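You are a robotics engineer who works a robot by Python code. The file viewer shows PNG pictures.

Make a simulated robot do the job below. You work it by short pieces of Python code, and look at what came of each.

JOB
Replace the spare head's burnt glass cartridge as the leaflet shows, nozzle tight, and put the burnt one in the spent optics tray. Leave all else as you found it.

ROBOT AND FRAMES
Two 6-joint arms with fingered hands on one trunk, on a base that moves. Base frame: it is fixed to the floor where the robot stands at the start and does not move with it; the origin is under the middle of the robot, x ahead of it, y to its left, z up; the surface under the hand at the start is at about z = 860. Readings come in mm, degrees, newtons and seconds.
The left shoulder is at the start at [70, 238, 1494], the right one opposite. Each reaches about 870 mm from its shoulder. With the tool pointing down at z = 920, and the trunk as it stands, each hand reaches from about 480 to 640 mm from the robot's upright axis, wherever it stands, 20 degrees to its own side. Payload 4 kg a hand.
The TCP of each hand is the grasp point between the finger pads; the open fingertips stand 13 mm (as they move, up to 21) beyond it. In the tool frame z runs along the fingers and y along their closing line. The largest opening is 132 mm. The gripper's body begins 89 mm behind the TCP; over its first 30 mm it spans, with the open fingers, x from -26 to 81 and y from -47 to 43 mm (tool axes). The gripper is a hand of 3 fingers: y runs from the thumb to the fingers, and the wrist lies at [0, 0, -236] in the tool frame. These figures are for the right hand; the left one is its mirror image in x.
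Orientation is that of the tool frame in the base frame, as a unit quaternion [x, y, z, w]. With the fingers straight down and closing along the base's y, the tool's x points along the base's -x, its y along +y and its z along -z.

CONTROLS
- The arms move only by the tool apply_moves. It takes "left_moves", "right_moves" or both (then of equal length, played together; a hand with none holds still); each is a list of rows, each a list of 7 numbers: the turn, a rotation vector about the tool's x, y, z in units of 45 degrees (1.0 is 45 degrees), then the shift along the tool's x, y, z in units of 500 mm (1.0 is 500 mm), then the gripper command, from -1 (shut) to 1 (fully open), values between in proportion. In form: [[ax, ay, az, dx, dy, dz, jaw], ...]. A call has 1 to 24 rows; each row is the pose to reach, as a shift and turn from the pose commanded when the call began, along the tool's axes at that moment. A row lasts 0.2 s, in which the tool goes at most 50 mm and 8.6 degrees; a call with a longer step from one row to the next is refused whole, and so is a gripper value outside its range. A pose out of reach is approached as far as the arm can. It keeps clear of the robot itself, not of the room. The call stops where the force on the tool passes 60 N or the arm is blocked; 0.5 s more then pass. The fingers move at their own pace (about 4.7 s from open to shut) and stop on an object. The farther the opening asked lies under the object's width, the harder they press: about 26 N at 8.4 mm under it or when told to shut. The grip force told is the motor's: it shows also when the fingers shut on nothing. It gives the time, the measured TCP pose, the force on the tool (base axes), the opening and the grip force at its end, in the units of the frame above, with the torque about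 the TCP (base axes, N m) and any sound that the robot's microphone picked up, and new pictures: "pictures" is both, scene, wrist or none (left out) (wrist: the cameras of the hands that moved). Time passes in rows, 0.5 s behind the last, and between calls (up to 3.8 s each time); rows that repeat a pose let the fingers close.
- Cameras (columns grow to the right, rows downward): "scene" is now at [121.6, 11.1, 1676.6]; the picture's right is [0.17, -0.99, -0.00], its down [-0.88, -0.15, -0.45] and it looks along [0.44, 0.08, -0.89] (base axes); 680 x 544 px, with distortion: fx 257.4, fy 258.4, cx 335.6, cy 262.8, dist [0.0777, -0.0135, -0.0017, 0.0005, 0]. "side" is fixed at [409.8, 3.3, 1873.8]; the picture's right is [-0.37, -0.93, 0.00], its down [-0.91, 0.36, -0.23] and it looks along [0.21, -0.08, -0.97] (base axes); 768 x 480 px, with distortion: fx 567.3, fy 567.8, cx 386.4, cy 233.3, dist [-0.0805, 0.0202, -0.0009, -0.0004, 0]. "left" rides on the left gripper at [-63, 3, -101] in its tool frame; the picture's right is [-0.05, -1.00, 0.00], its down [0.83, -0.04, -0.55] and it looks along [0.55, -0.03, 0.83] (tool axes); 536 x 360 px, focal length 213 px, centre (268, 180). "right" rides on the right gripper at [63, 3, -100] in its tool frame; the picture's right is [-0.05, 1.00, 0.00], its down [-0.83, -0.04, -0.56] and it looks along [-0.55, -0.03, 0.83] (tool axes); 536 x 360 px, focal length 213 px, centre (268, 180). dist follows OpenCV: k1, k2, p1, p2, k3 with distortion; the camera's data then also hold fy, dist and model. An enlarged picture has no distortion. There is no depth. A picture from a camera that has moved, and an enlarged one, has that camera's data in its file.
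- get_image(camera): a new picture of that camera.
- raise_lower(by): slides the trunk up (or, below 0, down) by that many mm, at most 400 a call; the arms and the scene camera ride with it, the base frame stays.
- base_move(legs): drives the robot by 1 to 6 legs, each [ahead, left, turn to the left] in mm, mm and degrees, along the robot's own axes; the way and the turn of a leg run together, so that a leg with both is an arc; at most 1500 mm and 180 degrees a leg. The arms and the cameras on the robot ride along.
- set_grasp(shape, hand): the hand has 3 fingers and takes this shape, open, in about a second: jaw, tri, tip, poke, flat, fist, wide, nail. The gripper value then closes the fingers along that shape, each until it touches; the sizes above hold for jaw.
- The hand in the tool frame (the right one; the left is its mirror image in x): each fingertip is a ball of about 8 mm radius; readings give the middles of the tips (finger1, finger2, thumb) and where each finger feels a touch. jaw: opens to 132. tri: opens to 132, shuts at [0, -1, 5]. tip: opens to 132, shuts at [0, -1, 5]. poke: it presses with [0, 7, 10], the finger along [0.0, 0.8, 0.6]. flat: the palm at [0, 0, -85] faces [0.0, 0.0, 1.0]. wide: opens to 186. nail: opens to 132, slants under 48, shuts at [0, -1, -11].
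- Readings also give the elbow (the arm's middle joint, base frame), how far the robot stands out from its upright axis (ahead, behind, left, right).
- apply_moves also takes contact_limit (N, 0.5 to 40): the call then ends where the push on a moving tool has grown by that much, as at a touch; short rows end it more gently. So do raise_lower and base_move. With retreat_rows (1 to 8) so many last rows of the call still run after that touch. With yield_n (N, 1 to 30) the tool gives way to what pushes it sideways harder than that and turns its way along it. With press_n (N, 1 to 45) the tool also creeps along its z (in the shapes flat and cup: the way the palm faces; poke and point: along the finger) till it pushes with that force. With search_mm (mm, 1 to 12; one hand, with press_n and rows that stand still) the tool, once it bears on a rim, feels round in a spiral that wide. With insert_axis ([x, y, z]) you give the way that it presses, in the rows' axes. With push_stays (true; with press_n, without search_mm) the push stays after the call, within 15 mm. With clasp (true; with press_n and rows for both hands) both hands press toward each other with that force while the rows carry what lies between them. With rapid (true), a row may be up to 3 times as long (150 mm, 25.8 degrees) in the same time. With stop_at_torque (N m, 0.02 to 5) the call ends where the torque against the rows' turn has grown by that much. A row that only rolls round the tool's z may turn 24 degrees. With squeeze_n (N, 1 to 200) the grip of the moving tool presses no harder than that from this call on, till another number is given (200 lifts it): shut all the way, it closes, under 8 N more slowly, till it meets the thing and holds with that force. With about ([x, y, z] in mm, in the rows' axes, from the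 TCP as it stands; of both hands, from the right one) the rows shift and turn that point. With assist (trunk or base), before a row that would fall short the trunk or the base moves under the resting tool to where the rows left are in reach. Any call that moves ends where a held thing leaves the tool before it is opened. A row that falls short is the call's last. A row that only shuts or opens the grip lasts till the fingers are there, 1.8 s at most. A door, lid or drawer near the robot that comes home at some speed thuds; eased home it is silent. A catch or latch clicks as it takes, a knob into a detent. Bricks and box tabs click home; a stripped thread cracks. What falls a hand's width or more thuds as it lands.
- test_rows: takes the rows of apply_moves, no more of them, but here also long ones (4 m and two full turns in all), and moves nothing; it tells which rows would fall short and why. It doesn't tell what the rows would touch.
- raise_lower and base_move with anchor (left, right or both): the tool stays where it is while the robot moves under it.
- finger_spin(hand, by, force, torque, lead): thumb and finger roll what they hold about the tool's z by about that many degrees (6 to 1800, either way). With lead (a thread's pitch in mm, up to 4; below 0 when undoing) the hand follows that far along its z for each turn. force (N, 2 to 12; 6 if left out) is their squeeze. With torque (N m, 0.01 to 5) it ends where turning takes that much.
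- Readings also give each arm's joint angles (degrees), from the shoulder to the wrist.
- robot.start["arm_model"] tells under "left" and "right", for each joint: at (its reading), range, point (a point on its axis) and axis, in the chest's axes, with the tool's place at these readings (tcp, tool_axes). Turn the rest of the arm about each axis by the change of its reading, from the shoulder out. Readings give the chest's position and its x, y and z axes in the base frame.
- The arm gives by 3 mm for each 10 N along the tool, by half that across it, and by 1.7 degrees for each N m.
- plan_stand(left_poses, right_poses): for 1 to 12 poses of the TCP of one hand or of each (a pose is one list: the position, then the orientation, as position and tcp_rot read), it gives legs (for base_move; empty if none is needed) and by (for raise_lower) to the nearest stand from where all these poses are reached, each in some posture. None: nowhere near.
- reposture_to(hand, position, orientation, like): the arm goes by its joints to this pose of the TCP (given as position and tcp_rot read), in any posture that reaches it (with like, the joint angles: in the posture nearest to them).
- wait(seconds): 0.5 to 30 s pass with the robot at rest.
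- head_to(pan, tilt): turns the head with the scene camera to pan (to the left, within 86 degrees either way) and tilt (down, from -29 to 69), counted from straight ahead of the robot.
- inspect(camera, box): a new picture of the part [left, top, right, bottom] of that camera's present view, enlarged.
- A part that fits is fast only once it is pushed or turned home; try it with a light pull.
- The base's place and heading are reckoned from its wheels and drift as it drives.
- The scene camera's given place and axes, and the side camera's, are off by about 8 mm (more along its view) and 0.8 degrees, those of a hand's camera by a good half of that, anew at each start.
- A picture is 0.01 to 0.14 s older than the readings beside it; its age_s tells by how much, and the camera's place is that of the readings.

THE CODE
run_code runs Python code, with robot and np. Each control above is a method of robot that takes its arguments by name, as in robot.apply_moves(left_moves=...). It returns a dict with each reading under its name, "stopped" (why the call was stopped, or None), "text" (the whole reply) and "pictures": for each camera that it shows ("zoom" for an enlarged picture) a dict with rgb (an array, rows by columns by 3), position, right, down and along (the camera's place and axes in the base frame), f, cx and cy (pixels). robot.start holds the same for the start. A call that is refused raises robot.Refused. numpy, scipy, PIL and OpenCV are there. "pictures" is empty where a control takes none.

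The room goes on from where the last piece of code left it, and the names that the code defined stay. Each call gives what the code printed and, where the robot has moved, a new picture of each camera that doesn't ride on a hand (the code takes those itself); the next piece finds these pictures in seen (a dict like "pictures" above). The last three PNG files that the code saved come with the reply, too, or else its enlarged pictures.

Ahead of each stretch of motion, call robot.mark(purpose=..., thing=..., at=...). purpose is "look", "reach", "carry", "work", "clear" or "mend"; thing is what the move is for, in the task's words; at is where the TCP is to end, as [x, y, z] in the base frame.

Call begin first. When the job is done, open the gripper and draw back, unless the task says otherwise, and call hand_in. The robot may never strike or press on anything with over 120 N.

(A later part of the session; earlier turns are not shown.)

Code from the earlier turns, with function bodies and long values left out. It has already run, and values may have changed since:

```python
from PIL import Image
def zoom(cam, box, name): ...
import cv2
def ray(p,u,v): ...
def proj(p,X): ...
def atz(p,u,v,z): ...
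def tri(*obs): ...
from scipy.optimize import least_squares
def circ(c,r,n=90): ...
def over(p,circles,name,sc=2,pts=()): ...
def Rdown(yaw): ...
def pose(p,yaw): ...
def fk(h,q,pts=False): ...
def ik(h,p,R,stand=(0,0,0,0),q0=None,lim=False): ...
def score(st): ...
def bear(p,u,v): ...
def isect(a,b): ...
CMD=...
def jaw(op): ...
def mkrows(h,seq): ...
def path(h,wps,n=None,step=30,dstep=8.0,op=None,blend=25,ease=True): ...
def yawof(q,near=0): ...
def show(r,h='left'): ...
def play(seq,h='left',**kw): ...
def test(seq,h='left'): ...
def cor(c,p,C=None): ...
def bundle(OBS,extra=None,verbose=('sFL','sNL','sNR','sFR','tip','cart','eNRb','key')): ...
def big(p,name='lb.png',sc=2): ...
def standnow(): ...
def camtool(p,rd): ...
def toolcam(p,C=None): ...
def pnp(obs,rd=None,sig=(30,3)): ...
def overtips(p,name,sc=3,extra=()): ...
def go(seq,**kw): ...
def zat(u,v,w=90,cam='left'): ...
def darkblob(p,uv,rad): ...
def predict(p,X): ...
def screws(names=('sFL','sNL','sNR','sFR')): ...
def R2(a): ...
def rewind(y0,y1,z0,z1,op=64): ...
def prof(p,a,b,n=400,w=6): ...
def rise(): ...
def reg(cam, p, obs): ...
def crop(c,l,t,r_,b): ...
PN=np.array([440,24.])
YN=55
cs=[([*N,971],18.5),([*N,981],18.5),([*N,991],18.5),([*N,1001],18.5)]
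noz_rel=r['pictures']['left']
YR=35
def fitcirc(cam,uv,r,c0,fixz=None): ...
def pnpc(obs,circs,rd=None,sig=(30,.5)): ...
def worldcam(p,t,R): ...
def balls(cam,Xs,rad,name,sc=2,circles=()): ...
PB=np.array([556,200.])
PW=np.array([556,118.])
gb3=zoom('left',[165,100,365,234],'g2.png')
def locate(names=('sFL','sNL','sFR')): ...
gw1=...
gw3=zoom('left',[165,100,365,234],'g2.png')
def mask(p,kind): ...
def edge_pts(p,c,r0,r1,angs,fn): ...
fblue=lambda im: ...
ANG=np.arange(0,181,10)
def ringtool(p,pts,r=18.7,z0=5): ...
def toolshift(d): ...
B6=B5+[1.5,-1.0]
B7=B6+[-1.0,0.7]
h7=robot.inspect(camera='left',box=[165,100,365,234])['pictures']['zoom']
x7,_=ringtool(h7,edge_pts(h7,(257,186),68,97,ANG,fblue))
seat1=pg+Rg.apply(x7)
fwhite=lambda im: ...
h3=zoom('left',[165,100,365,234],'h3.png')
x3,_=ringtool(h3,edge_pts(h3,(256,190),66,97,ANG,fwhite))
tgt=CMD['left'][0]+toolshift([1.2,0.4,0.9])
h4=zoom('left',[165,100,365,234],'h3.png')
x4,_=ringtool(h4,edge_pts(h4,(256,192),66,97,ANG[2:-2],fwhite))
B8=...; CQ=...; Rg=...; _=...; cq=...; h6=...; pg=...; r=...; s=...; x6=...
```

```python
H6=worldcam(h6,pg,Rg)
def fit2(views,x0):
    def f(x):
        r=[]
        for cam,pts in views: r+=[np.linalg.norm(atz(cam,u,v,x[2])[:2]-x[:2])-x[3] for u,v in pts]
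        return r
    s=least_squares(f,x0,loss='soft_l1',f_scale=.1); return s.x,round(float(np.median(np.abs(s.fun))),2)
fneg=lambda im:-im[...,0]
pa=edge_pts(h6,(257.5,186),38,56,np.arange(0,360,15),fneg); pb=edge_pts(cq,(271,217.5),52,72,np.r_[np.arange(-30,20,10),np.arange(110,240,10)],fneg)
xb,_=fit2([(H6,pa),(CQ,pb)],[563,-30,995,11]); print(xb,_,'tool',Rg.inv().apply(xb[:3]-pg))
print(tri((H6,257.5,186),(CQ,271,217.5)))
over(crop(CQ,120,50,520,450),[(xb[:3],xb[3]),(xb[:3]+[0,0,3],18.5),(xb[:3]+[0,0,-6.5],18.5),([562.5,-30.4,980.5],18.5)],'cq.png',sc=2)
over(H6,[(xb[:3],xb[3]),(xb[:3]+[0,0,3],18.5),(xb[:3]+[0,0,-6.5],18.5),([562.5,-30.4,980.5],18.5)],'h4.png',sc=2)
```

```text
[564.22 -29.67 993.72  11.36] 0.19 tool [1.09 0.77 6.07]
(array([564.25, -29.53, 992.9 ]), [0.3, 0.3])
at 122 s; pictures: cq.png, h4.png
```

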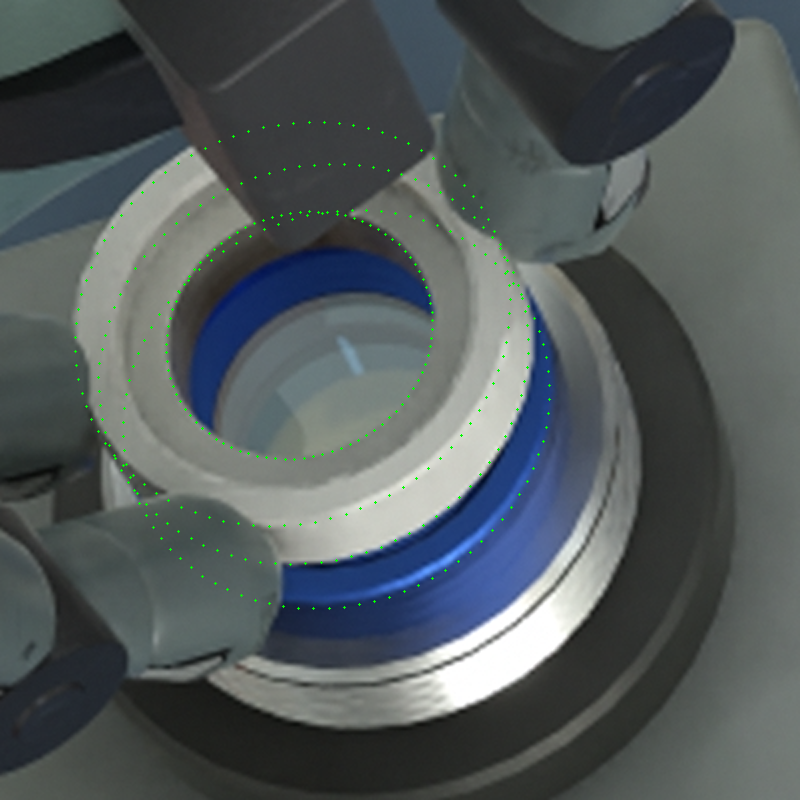

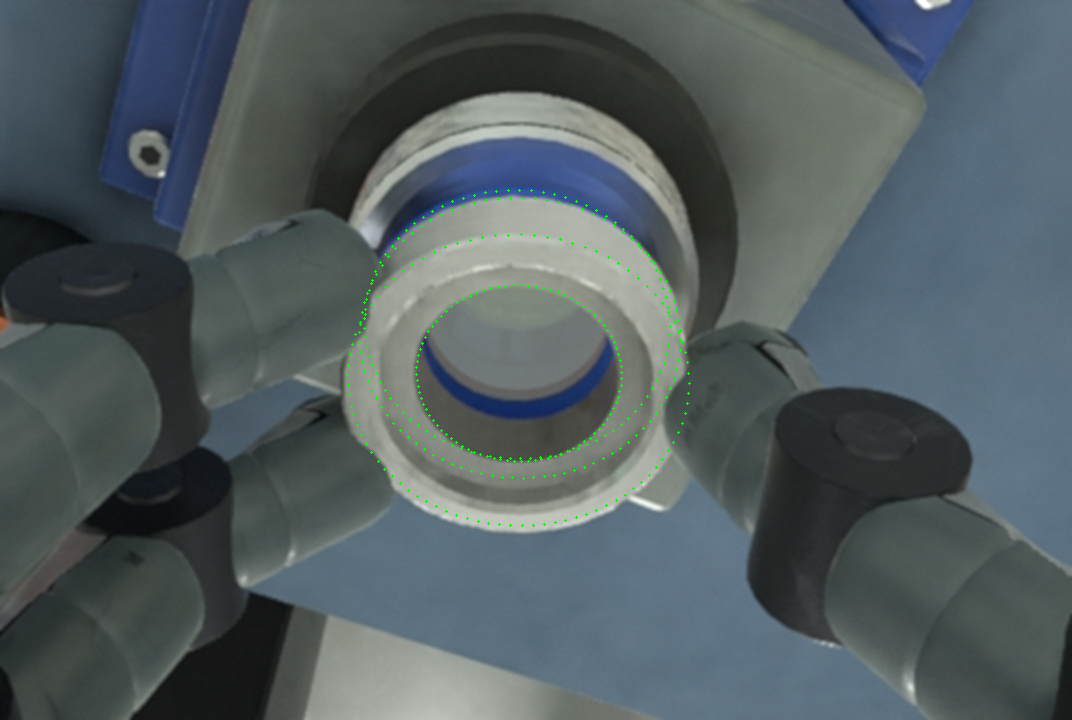

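```python
B9=B8+[-1.5,-0.55]
s=[([*B9,z],YR,0) for z in (997.5,996,995,994,993,992,991,990,989)]
r=go(s,contact_limit=4)
def check(hc,sc_,zg,fn=fneg,hr=(38,56),sr=(52,72)):
    global h6,cq,pg,Rg,CQ,H6
    h6=robot.inspect(camera='left',box=[165,100,365,234])['pictures']['zoom']; pg,Rg=locate(); H6=worldcam(h6,pg,Rg)
    cq=robot.inspect(camera='scene',box=[262,276,300,308])['pictures']['zoom']; CQ=reg('scene',cq,[('sFR',darkblob(cq,(640,132),35))])
    pa=edge_pts(h6,hc,*hr,np.arange(0,360,15),fn)
    x0,_=fit2([(H6,pa)],[563,-30,zg,11.3]) if False else (np.r_[atz(H6,*hc,pg[2]-zg),11.3],0)
    if sc_ is None: sc_=proj(CQ,x0[:3])
    pb=edge_pts(cq,sc_,*sr,np.r_[np.arange(-30,20,10),np.arange(110,240,10)],fn)
    xb,e_=fit2([(H6,pa),(CQ,pb)],x0); print('bore',xb,e_,'tool',Rg.inv().apply(xb[:3]-pg))
    cc=[(xb[:3],xb[3])]+[([562.5,-30.4,z],18.5) for z in (971,981,991)]
    over(crop(CQ,120,50,520,450),cc,'cq.png',sc=2); over(H6,cc[:1],'h4.png',sc=2); return xb
xb=check((257.5,186),None,6)
```

```text
t 123.9 stop stopped in row 9 (left hand): the force on the tool changed by as much as was asked; the commanded pose now lies on the row's line, as far along as the tool got | pos [562.1, -33.4, 993.5] cmd [562.4  -32.78 989.  ] yaw 34.9 (35.0) tilt [ 0.14 -0.44]
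   F [-0.5, -0.3, 1.8] M [0.04, 0.0, -0.02] open 30.4 grip 10.1 q [-10.9, -5.6, 0.0, 116.4, -5.4, -105.0, 138.3]
   tips [[-11.9, 24.8, 4.6], [12.1, 22.0, 4.6], [-0.6, -23.8, 3.9]] {'left_touch': [[-8.0, 17.8, 5.6], [8.9, 16.9, 5.1], [0.4, -16.2, 4.6]], "left joints allow a turn about the tool's z of": [310.0, -30.0], 'stopped in row 9 (left hand)': "the force on the tool changed by as much as was asked; the commanded pose now lies on the row's line, as far along as the tool got"}
[('sFL', 255.4, 179.0), ('sNL', 256.7, 190.3), ('sFR', 249.5, 195.3)]
pnp tcp [563.41 -30.81 993.44] minus reading [ 1.31  2.59 -0.06  0.02  0.01  0.16] tilt [ 0.13 -0.42] res [-0.1  0.1  0.1  0.2  0.1 -0.4]
shift [ 5.27 -4.58] [array([0., 0.])]
bore [562.02 -30.89 987.94  11.35] 0.17 tool [1.18 0.77 5.5 ]
at 124 s; pictures: scene, side, cq.png, h4.png
```

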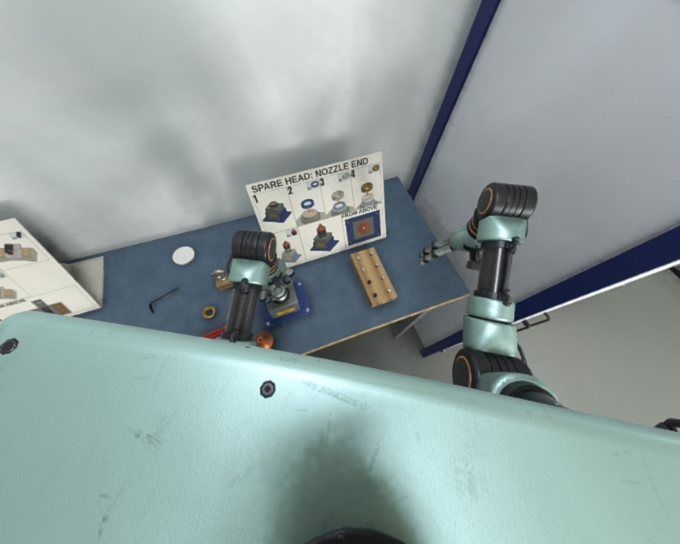

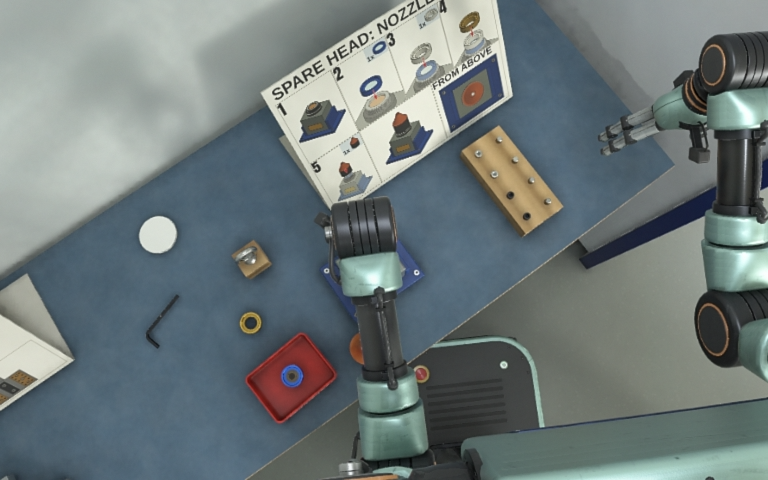

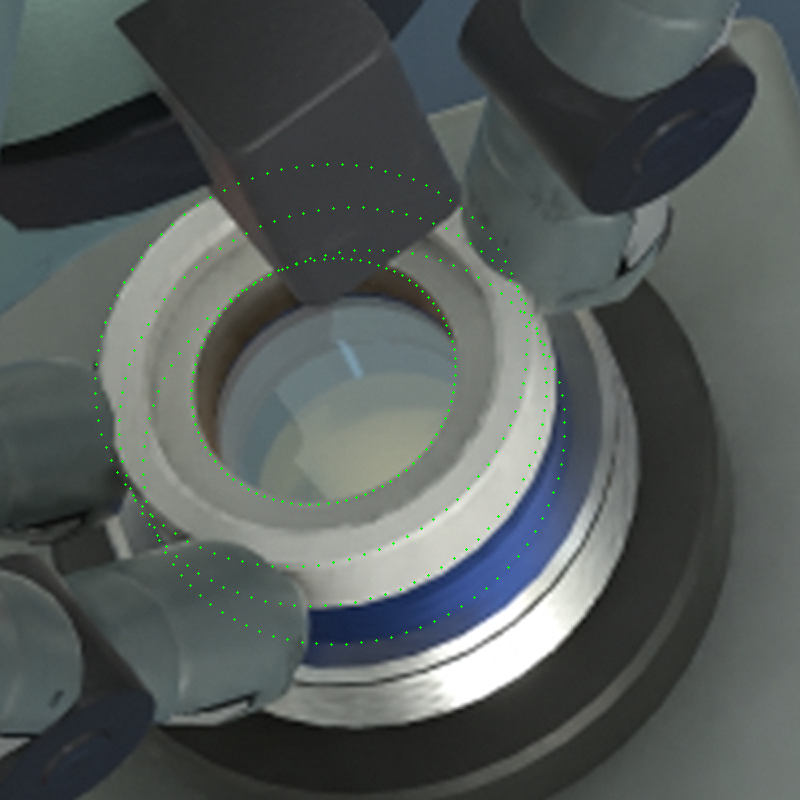

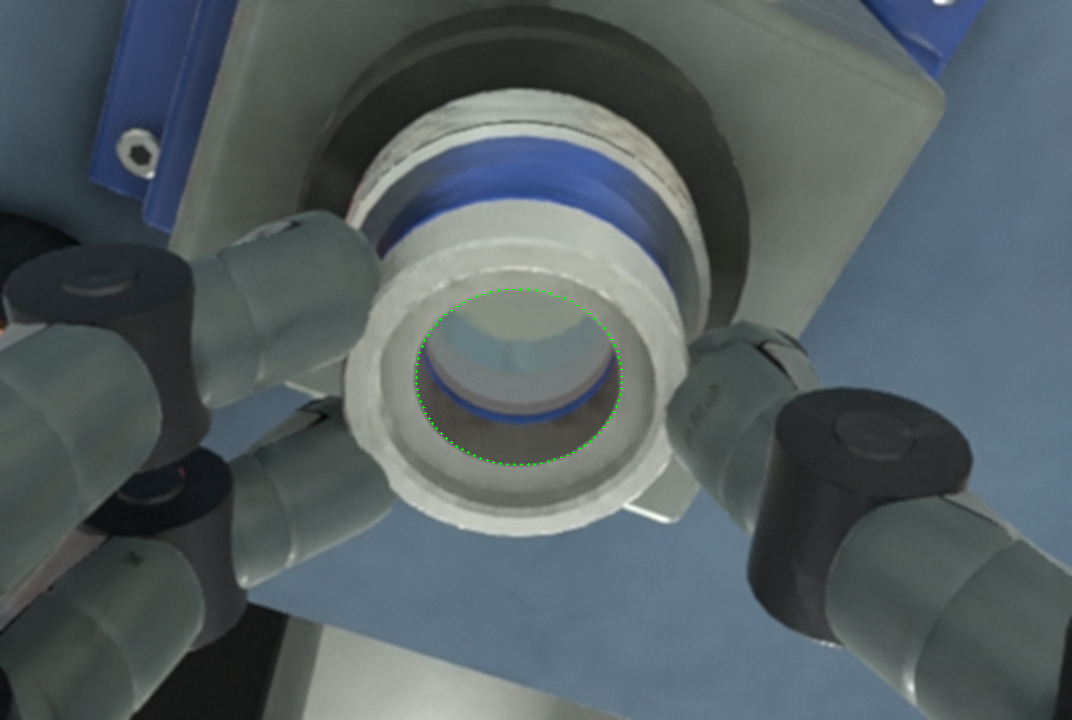

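```python
CMD['left']=[np.array([*B9,991.8]),YR,0]
robot.mark(purpose='clear',thing='white ring',at=[float(B9[0]),float(B9[1]),1018])
r=play([(CMD['left'][0],YR,48)])
xw=check((258.5,187),None,5.5)
fbrass=lambda im: im[...,0]-im[...,2]
print('brass at release',ringtool(gb3,edge_pts(gb3,(264,194),66,97,ANG,fbrass)))
robot.mark(purpose='reach',thing='brass ring',at=[556,200,876])
s=path('left',[([*B9,1020],YR),([559,85,1016],YR),([*PB,918],YR),([*PB,876.6],YR)],step=28,blend=[14,45,22],op=48)
r=go(s)
h3=zoom('left',[165,100,365,234],'h3.png'); x3,_=ringtool(h3,edge_pts(h3,(262,192),66,97,ANG,fbrass)); print(x3,_)
cq=zoom('scene',[262,276,300,308],'cq.png')
```

```text
t 125.1 stop None | pos [562.8, -33.6, 991.8] cmd [562.4  -32.78 991.8 ] yaw 34.9 (35.0) tilt [ 0.14 -0.44]
   F [-0.5, 0.2, 0.6] M [0.0, 0.03, -0.03] open 47.9 grip 0.1 q [-11.0, -5.4, 0.0, 116.4, -5.2, -104.9, 138.4]
   tips [[-12.4, 31.9, 4.2], [12.2, 31.8, 5.0], [0.7, -33.4, 4.5]] {'left_mean force': [0.03, 0.0, 0.61], "left joints allow a turn about the tool's z of": [310.0, -30.0]}
[('sFL', 265.3, 182.4), ('sNL', 265.5, 187.7), ('sFR', 259.8, 192.9)]
pnp tcp [563.37 -30.07 992.84] minus reading [0.57 3.53 1.04 0.02 0.02 0.16] tilt [ 0.12 -0.41] res [-0.1  0.1  0.1  0.3 -0.  -0.4]
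shift [ 5.34 -4.08] [array([0., 0.])]
bore [561.9  -30.35 987.99  11.33] 0.14 tool [1.35 0.65 4.85]
brass at release (array([ 1.93, -0.21,  2.5 ]), 0.02)
t 128.4 stop None | pos [556.4, 200.7, 875.8] cmd [556.  200.  876.6] yaw 34.9 (35.0) tilt [ 0.14 -0.44]
   F [0.1, 0.4, -0.2] M [0.0, 0.0, -0.04] open 47.9 grip 0.1 q [-23.5, 37.5, 0.0, 93.1, 37.1, -68.5, 142.7]
   tips [[-12.4, 31.9, 4.2], [12.0, 31.3, 4.6], [0.7, -33.4, 4.5]] {"left joints allow a turn about the tool's z of": [310.0, -30.0]}
h3.png (360, 536, 3) {'position': array([607.3, 239.5, 977.2]), 'right': array([ 0.62, -0.79,  0.01]), 'down': array([-0.66, -0.51,  0.56]), 'along': array([-0.44, -0.35, -0.83]), 'f': 572.0, 'cx': 276.0, 'cy': 214.8, 'age_s': 0.109}
[1.59 1.19 3.78] 0.02
cq.png (545, 680, 3) {'position': array([ 281.1, -165.9, 1676.7]), 'right': array([-0.11, -0.99,  0.  ]), 'down': array([-0.89,  0.09, -0.45]), 'along': array([ 0.45, -0.05, -0.89]), 'f': 4236.3, 'cx': 1234.2, 'cy': -204.7, 'age_s': 0.129}
at 128 s; pictures: scene, side, h4.png, h3.png, cq.png
```

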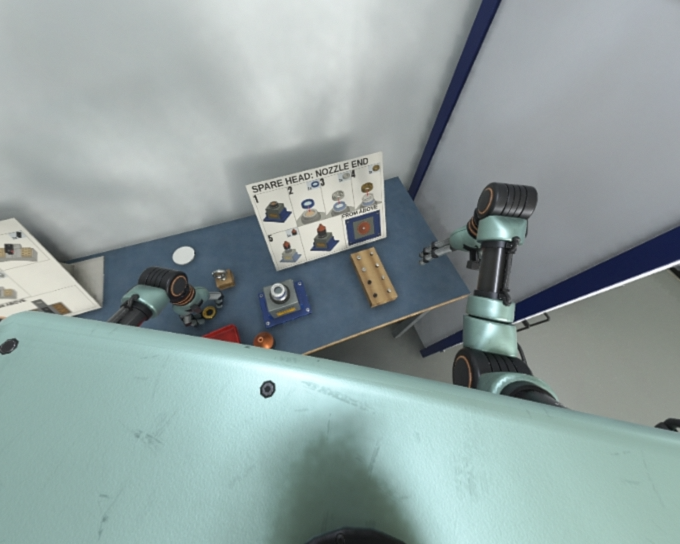

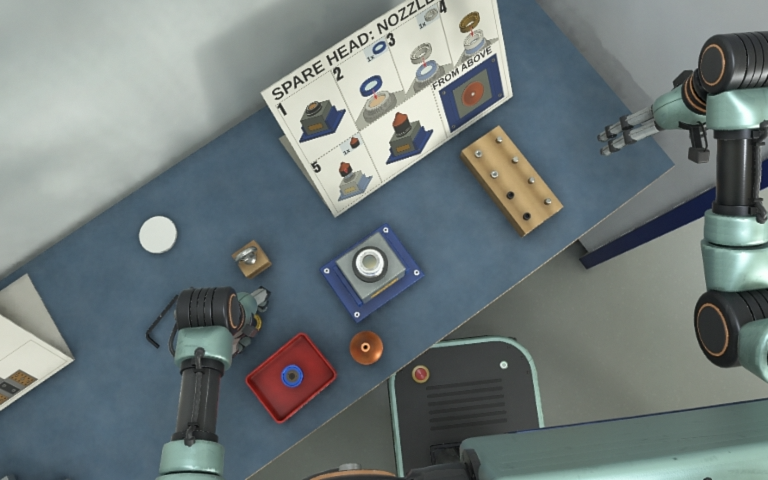

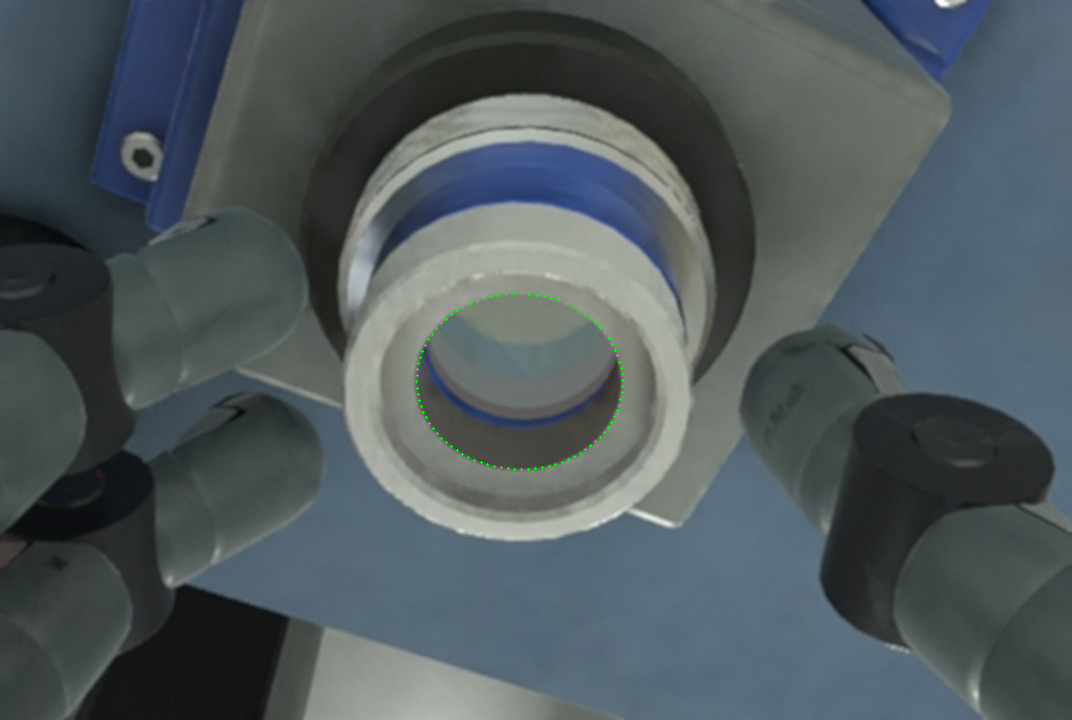

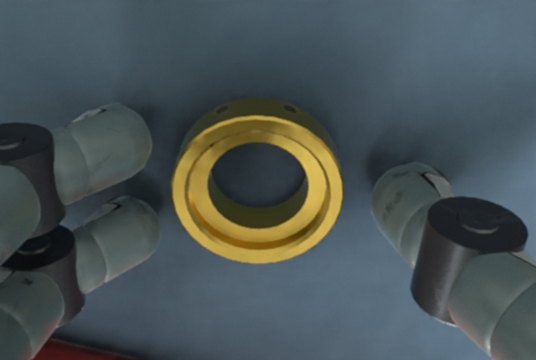

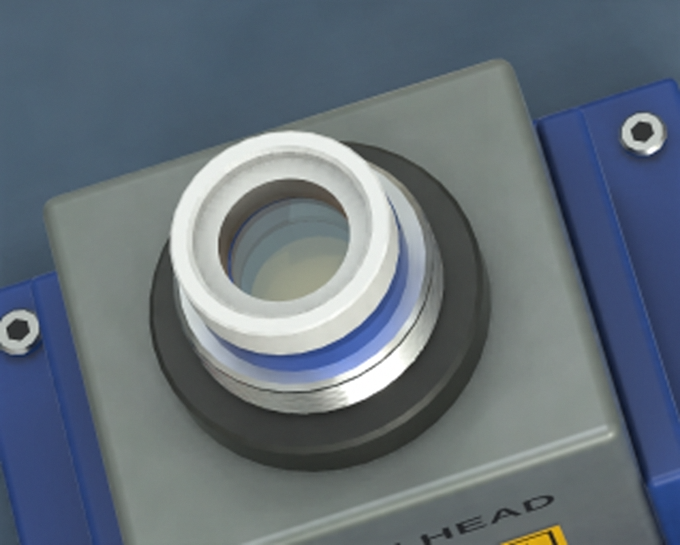

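```python
tgt=CMD['left'][0]+toolshift([0,0,0.7])
r=play([(tgt,YR,48),(tgt,YR,0)],squeeze_n=10)
h4=zoom('left',[165,100,365,234],'h3.png'); x4,_=ringtool(h4,edge_pts(h4,(257,190),66,97,ANG[2:-2],fbrass)); print(x4,_)
if r['left_finger_force']>5 and abs(x4[2]-2.7)<2:
    B10=np.array([561.9,-32.95])
    robot.mark(purpose='carry',thing='brass ring',at=[float(B10[0]),float(B10[1]),1002])
    s=path('left',[([*PB,918],YR),([559,85,1020],YR),([*B10,1022],YR),([*B10,1009],YR)],step=28,blend=[22,45,12])
    r=go(s)
    fnb=lambda im:-(im[...,0]-im[...,2])
    xb=check((257.5,185),None,6,fn=fnb)
```

```text
t 130.7 stop None | pos [556.5, 200.2, 875.5] cmd [556.  200.  875.9] yaw 34.9 (35.0) tilt [ 0.14 -0.44]
   F [-0.4, -0.6, -0.4] M [-0.03, -0.04, 0.01] open 29.8 grip 10.2 q [-23.5, 37.4, 0.0, 93.1, 36.8, -68.6, 142.7]
   tips [[-12.9, 24.6, 5.4], [11.5, 23.0, 5.5], [0.1, -23.3, 4.1]] {'left_touch': [[-7.6, 18.6, 5.0], [8.6, 17.8, 4.9], [0.5, -16.7, 3.3]], "left joints allow a turn about the tool's z of": [310.0, -30.0]}
h3.png (360, 536, 3) {'position': array([606.2, 239.3, 976.1]), 'right': array([ 0.62, -0.79,  0.01]), 'down': array([-0.66, -0.51,  0.55]), 'along': array([-0.43, -0.35, -0.83]), 'f': 572.0, 'cx': 276.0, 'cy': 214.8, 'age_s': 0.132}
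[3.83 1.69 5.82] 0.04
at 131 s; pictures: scene, side, h3.png
```

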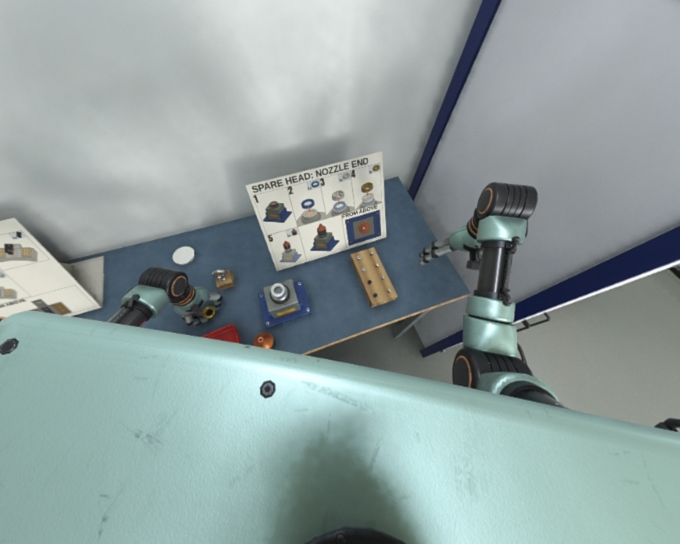

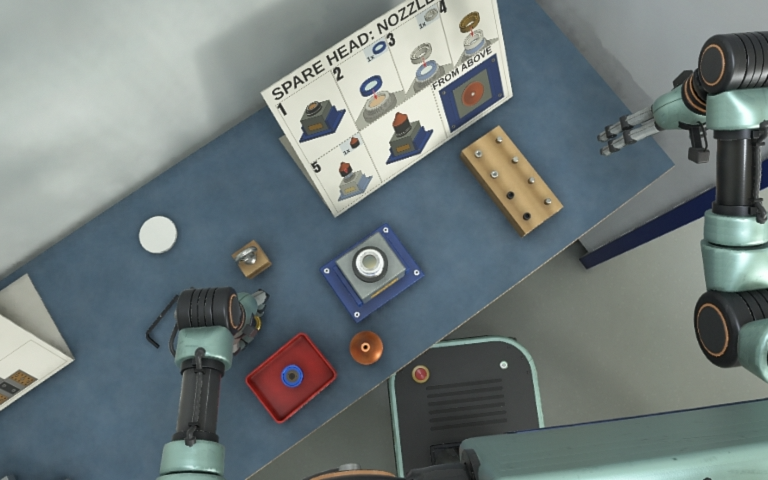

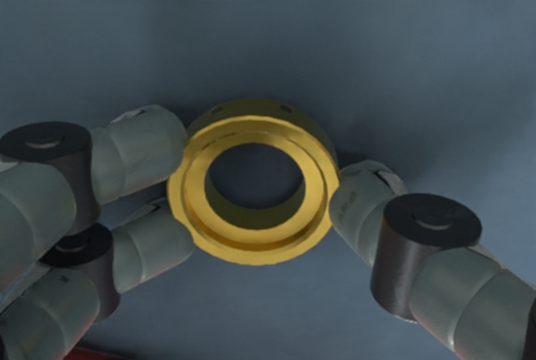

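```python
B10=np.array([562.2,-33.35])
robot.mark(purpose='carry',thing='brass ring',at=[float(B10[0]),float(B10[1]),1002])
s=path('left',[([*PB,918],YR),([559,85,1020],YR),([*B10,1022],YR),([*B10,1009],YR)],step=28,blend=[22,45,12])
r=go(s)
fnb=lambda im:-(im[...,0]-im[...,2])
xb=check((255,185.5),None,6,fn=fnb)
```

```text
t 134.0 stop None | pos [562.6, -33.1, 1010.6] cmd [ 562.2   -33.35 1009.  ] yaw 34.9 (35.0) tilt [ 0.14 -0.44]
   F [-1.0, 0.4, -0.8] M [0.0, 0.02, 0.01] open 29.7 grip 9.1 q [-10.4, -5.9, 0.0, 119.2, -5.9, -108.3, 137.8]
   tips [[-12.9, 24.6, 5.4], [11.5, 23.0, 5.5], [0.1, -23.3, 4.1]] {'left_touch': [[-7.9, 19.4, 5.6], [9.1, 17.3, 5.4], [0.0, -15.8, 3.6]], "left joints allow a turn about the tool's z of": [310.0, -30.0]}
[('sFL', 257.1, 179.0), ('sNL', 262.6, 182.7), ('sFR', 260.2, 185.4)]
pnp tcp [ 562.69  -30.55 1010.93] minus reading [0.09 2.55 0.33 0.02 0.02 0.14] tilt [ 0.12 -0.42] res [-0.   0.2  0.   0.2  0.  -0.4]
shift [ 3.61 -4.45] [array([0., 0.])]
bore [ 560.92  -29.91 1004.72   11.32] 0.11 tool [1.07 1.59 6.2 ]
at 134 s; pictures: scene, side, cq.png, h4.png
```

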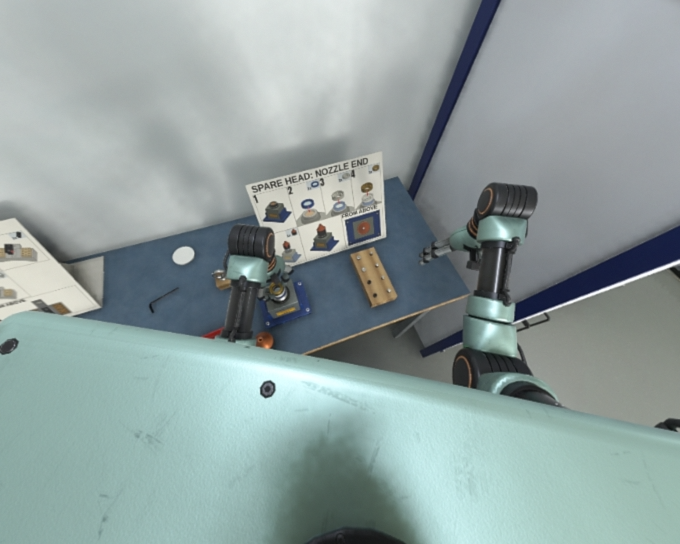

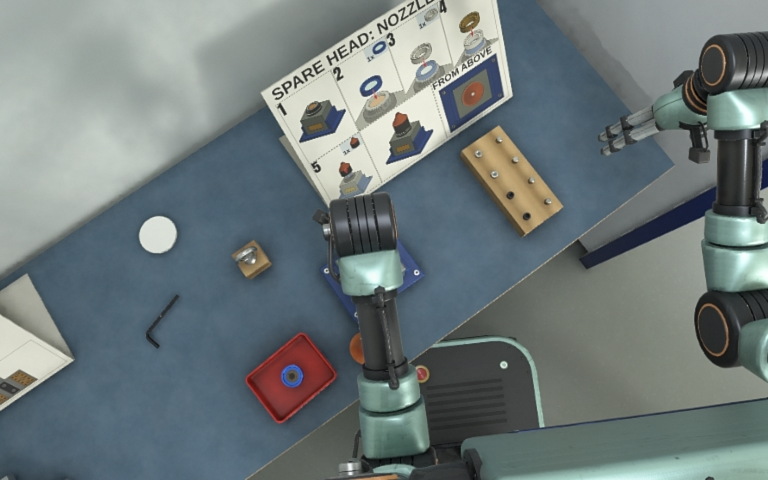

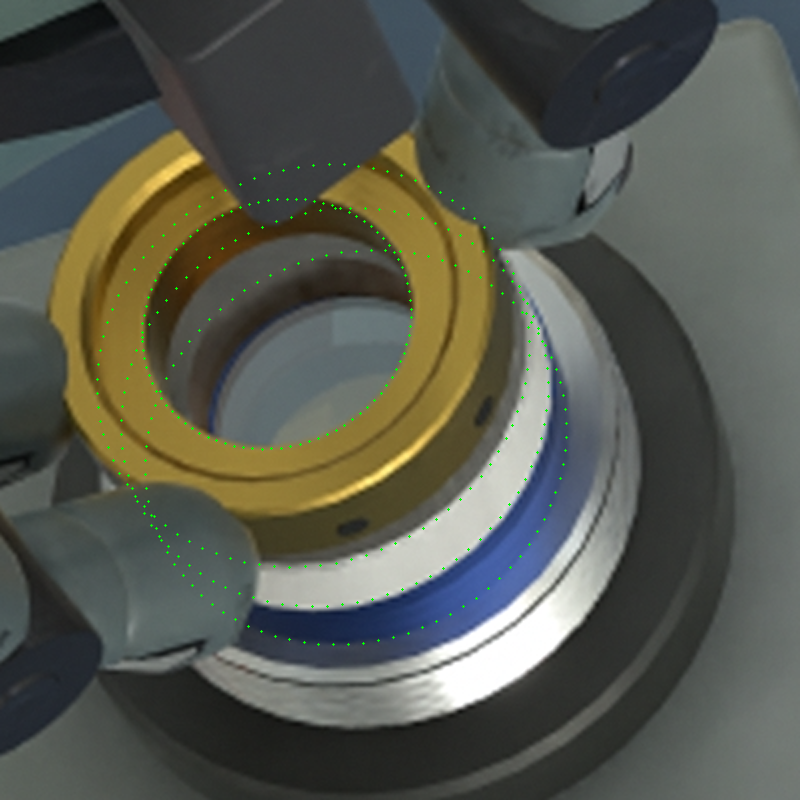

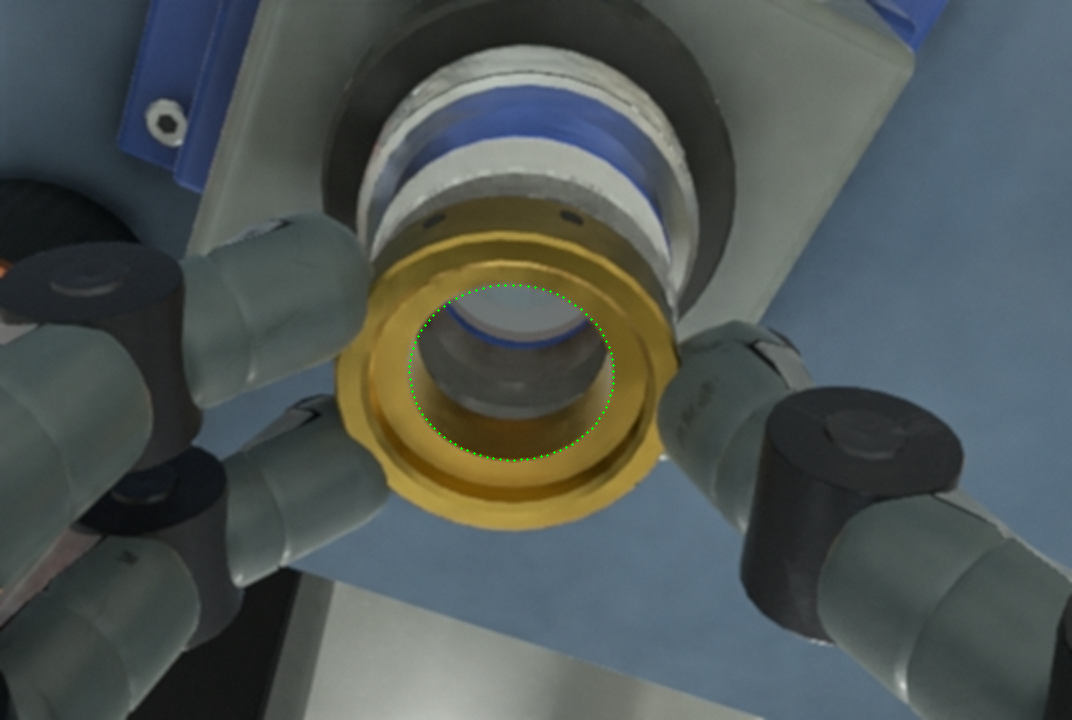

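```python
B11=B10+[0.7,-0.1]
s=[([*B11,z],YR,0) for z in (1007.5,1006,1005,1004,1003,1002,1001,1000,999,998.5)]
r=go(s,contact_limit=4)
xb=check((255,186),None,6,fn=fnb)
```

```text
t 136.5 stop stopped in row 10 (left hand): the force on the tool changed by as much as was asked; the commanded pose now lies on the row's line, as far along as the tool got | pos [563.1, -33.4, 1002.4] cmd [562.9  -33.45 998.5 ] yaw 34.9 (35.0) tilt [ 0.14 -0.44]
   F [0.0, 0.5, 1.7] M [-0.01, -0.02, -0.03] open 30.1 grip 9.4 q [-10.5, -5.8, 0.0, 118.0, -5.7, -106.9, 138.0]
   tips [[-11.7, 24.1, 3.9], [12.4, 21.7, 5.3], [0.1, -23.3, 4.1]] {'left_touch': [[-7.7, 18.1, 4.8], [9.4, 17.6, 5.0], [-0.8, -17.8, 4.6]], "left joints allow a turn about the tool's z of": [310.0, -30.0], 'stopped in row 10 (left hand)': "the force on the tool changed by as much as was asked; the commanded pose now lies on the row's line, as far along as the tool got"}
[('sFL', 255.5, 182.6), ('sNL', 260.0, 183.7), ('sFR', 254.1, 189.1)]
pnp tcp [ 563.71  -30.85 1003.8 ] minus reading [0.61 2.55 1.4  0.02 0.02 0.16] tilt [ 0.12 -0.42] res [-0.1  0.1  0.1  0.3  0.  -0.4]
shift [ 4.86 -4.02] [array([0., 0.])]
bore [561.89 -30.45 997.91  11.33] 0.12 tool [1.25 1.42 5.89]
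at 136 s; pictures: scene, side, cq.png, h4.png
```

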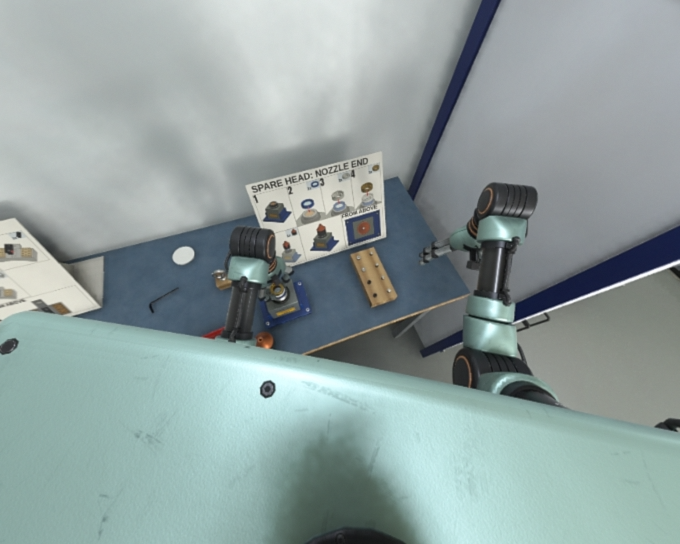

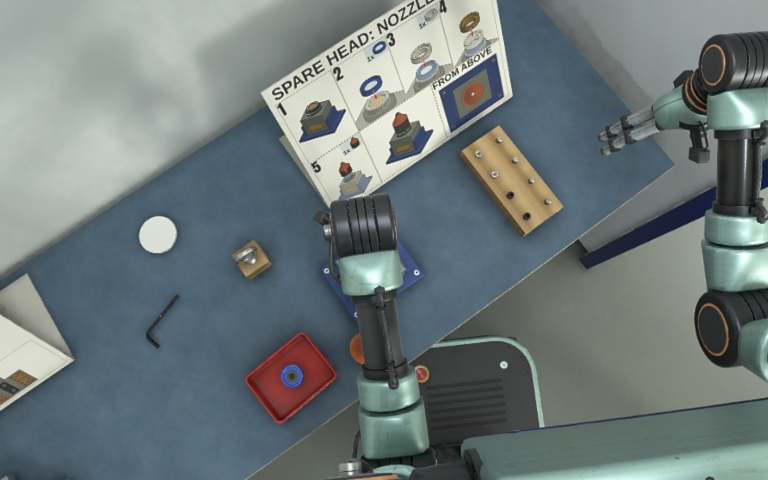

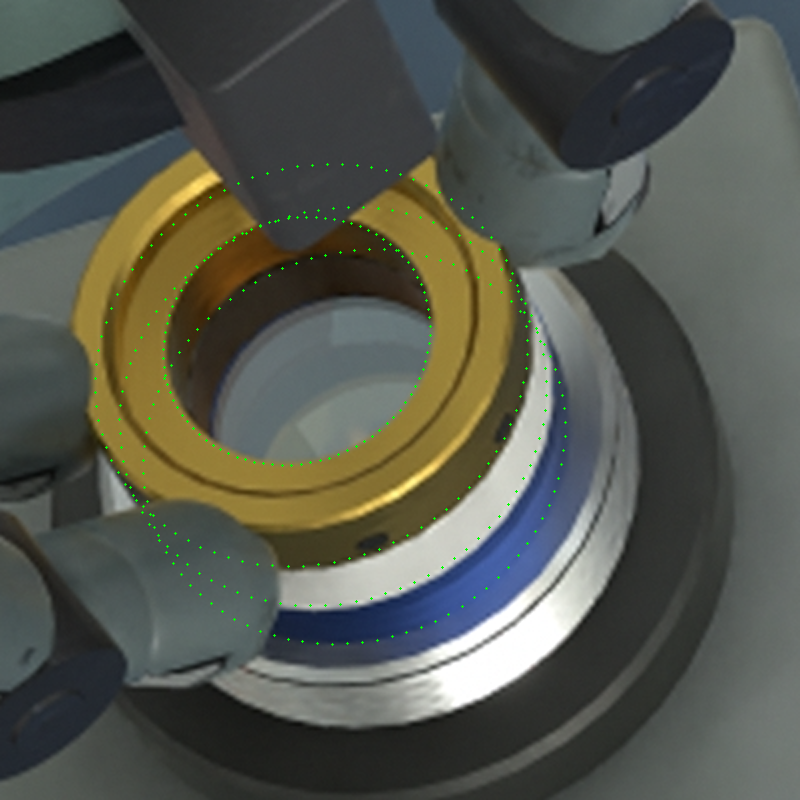

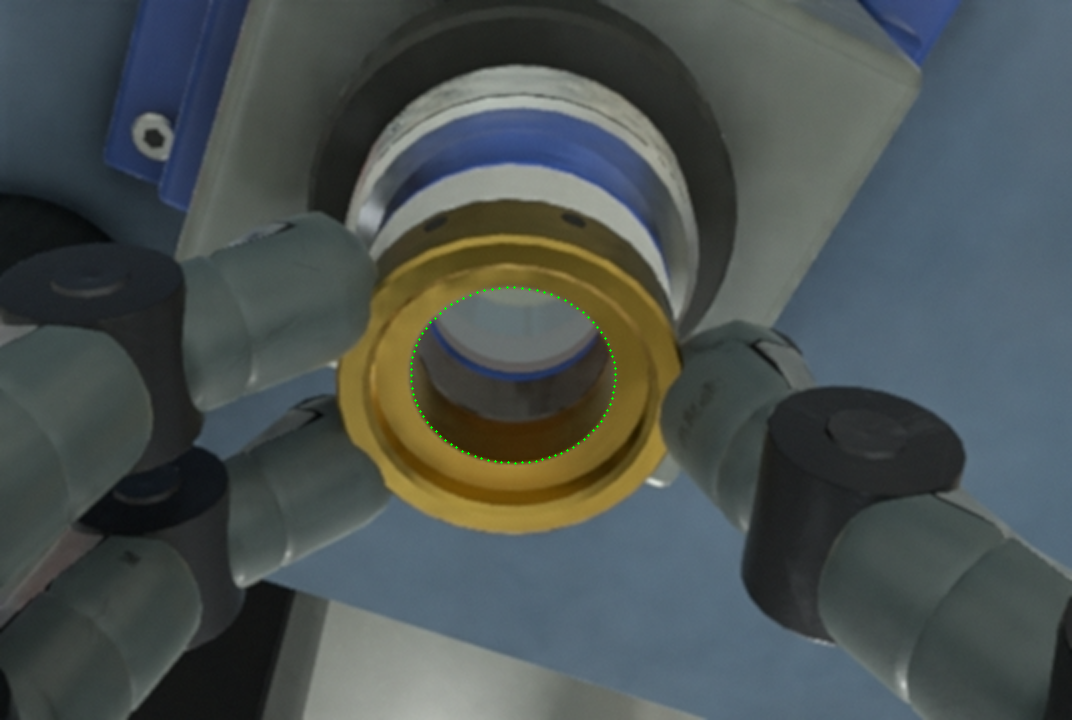

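```python
CMD['left']=[np.array([*B11,1001.8]),YR,0]
robot.mark(purpose='clear',thing='brass ring',at=[float(B11[0]),float(B11[1]),1028])
r=play([(CMD['left'][0],YR,48)])
xbr=check((256,187),None,5.5,fn=fnb)
robot.mark(purpose='reach',thing='nozzle',at=[440,24,882])
s=path('left',[([*B11,1029],YR),([*PN,1024],50),([*PN,882],YN)],step=28,blend=[14,50],op=70)
r=go(s,pictures='wrist'); ln=r['pictures']['left']
Image.fromarray(np.hstack([cv2.resize(p['rgb'][80:300,150:390],None,fx=3,fy=3,interpolation=cv2.INTER_CUBIC) for p in (noz_rel,ln)])).save('lb.png')
cq=zoom('scene',[262,276,300,308],'cq.png')
ss=zoom('side',[335,235,405,290],'ss.png')
```

```text
t 138.3 stop None | pos [562.3, -33.4, 1002.2] cmd [ 562.9   -33.45 1001.8 ] yaw 34.9 (35.0) tilt [ 0.14 -0.44]
   F [-0.2, 0.7, -0.4] M [0.0, -0.01, 0.0] open 47.4 grip 0.1 q [-10.6, -5.6, 0.0, 117.8, -5.5, -106.7, 138.1]
   tips [[-11.7, 32.0, 5.8], [12.1, 31.9, 4.4], [-0.1, -33.3, 3.7]] {'left_mean force': [-0.14, 0.08, 0.19], "left joints allow a turn about the tool's z of": [310.0, -30.0]}
[('sFL', 253.9, 181.8), ('sNL', 258.4, 186.8), ('sFR', 247.9, 191.7)]
pnp tcp [ 563.73  -31.04 1003.47] minus reading [1.43 2.36 1.27 0.01 0.01 0.15] tilt [ 0.13 -0.42] res [-0.2  0.2  0.1  0.2  0.1 -0.3]
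shift [ 5.16 -4.23] [array([0., 0.])]
bore [561.86 -30.52 997.89  11.37] 0.11 tool [1.22 1.54 5.58]
t 141.2 stop None | pos [439.9, 23.5, 882.9] cmd [440.  24. 882.] yaw 55.0 (55.0) tilt [-0.1  -0.05]
   F [-1.2, 0.1, -0.4] M [-0.02, 0.04, -0.05] open 70.2 grip 0.0 q [-33.8, 0.1, 0.0, 112.3, 0.2, -78.4, 160.8]
   tips [[-12.2, 42.3, 6.1], [12.0, 43.7, 4.9], [0.1, -43.8, 4.1]] {"left joints allow a turn about the tool's z of": [330.0, -10.0]}
cq.png (545, 680, 3) {'position': array([ 280.2, -166.9, 1676.8]), 'right': array([-0.11, -0.99, -0.  ]), 'down': array([-0.89,  0.1 , -0.45]), 'along': array([ 0.45, -0.05, -0.89]), 'f': 4236.3, 'cx': 1234.2, 'cy': -204.7, 'age_s': 0.113}
ss.png (480, 768, 3) {'position': array([ 409.8,    3.3, 1873.8]), 'right': array([-0.37, -0.93,  0.  ]), 'down': array([-0.91,  0.36, -0.23]), 'along': array([ 0.21, -0.08, -0.97]), 'f': 4950.8, 'cx': 527.0, 'cy': -15.2, 'age_s': 0.126}
at 141 s; pictures: scene, side, lb.png, cq.png, ss.png
```

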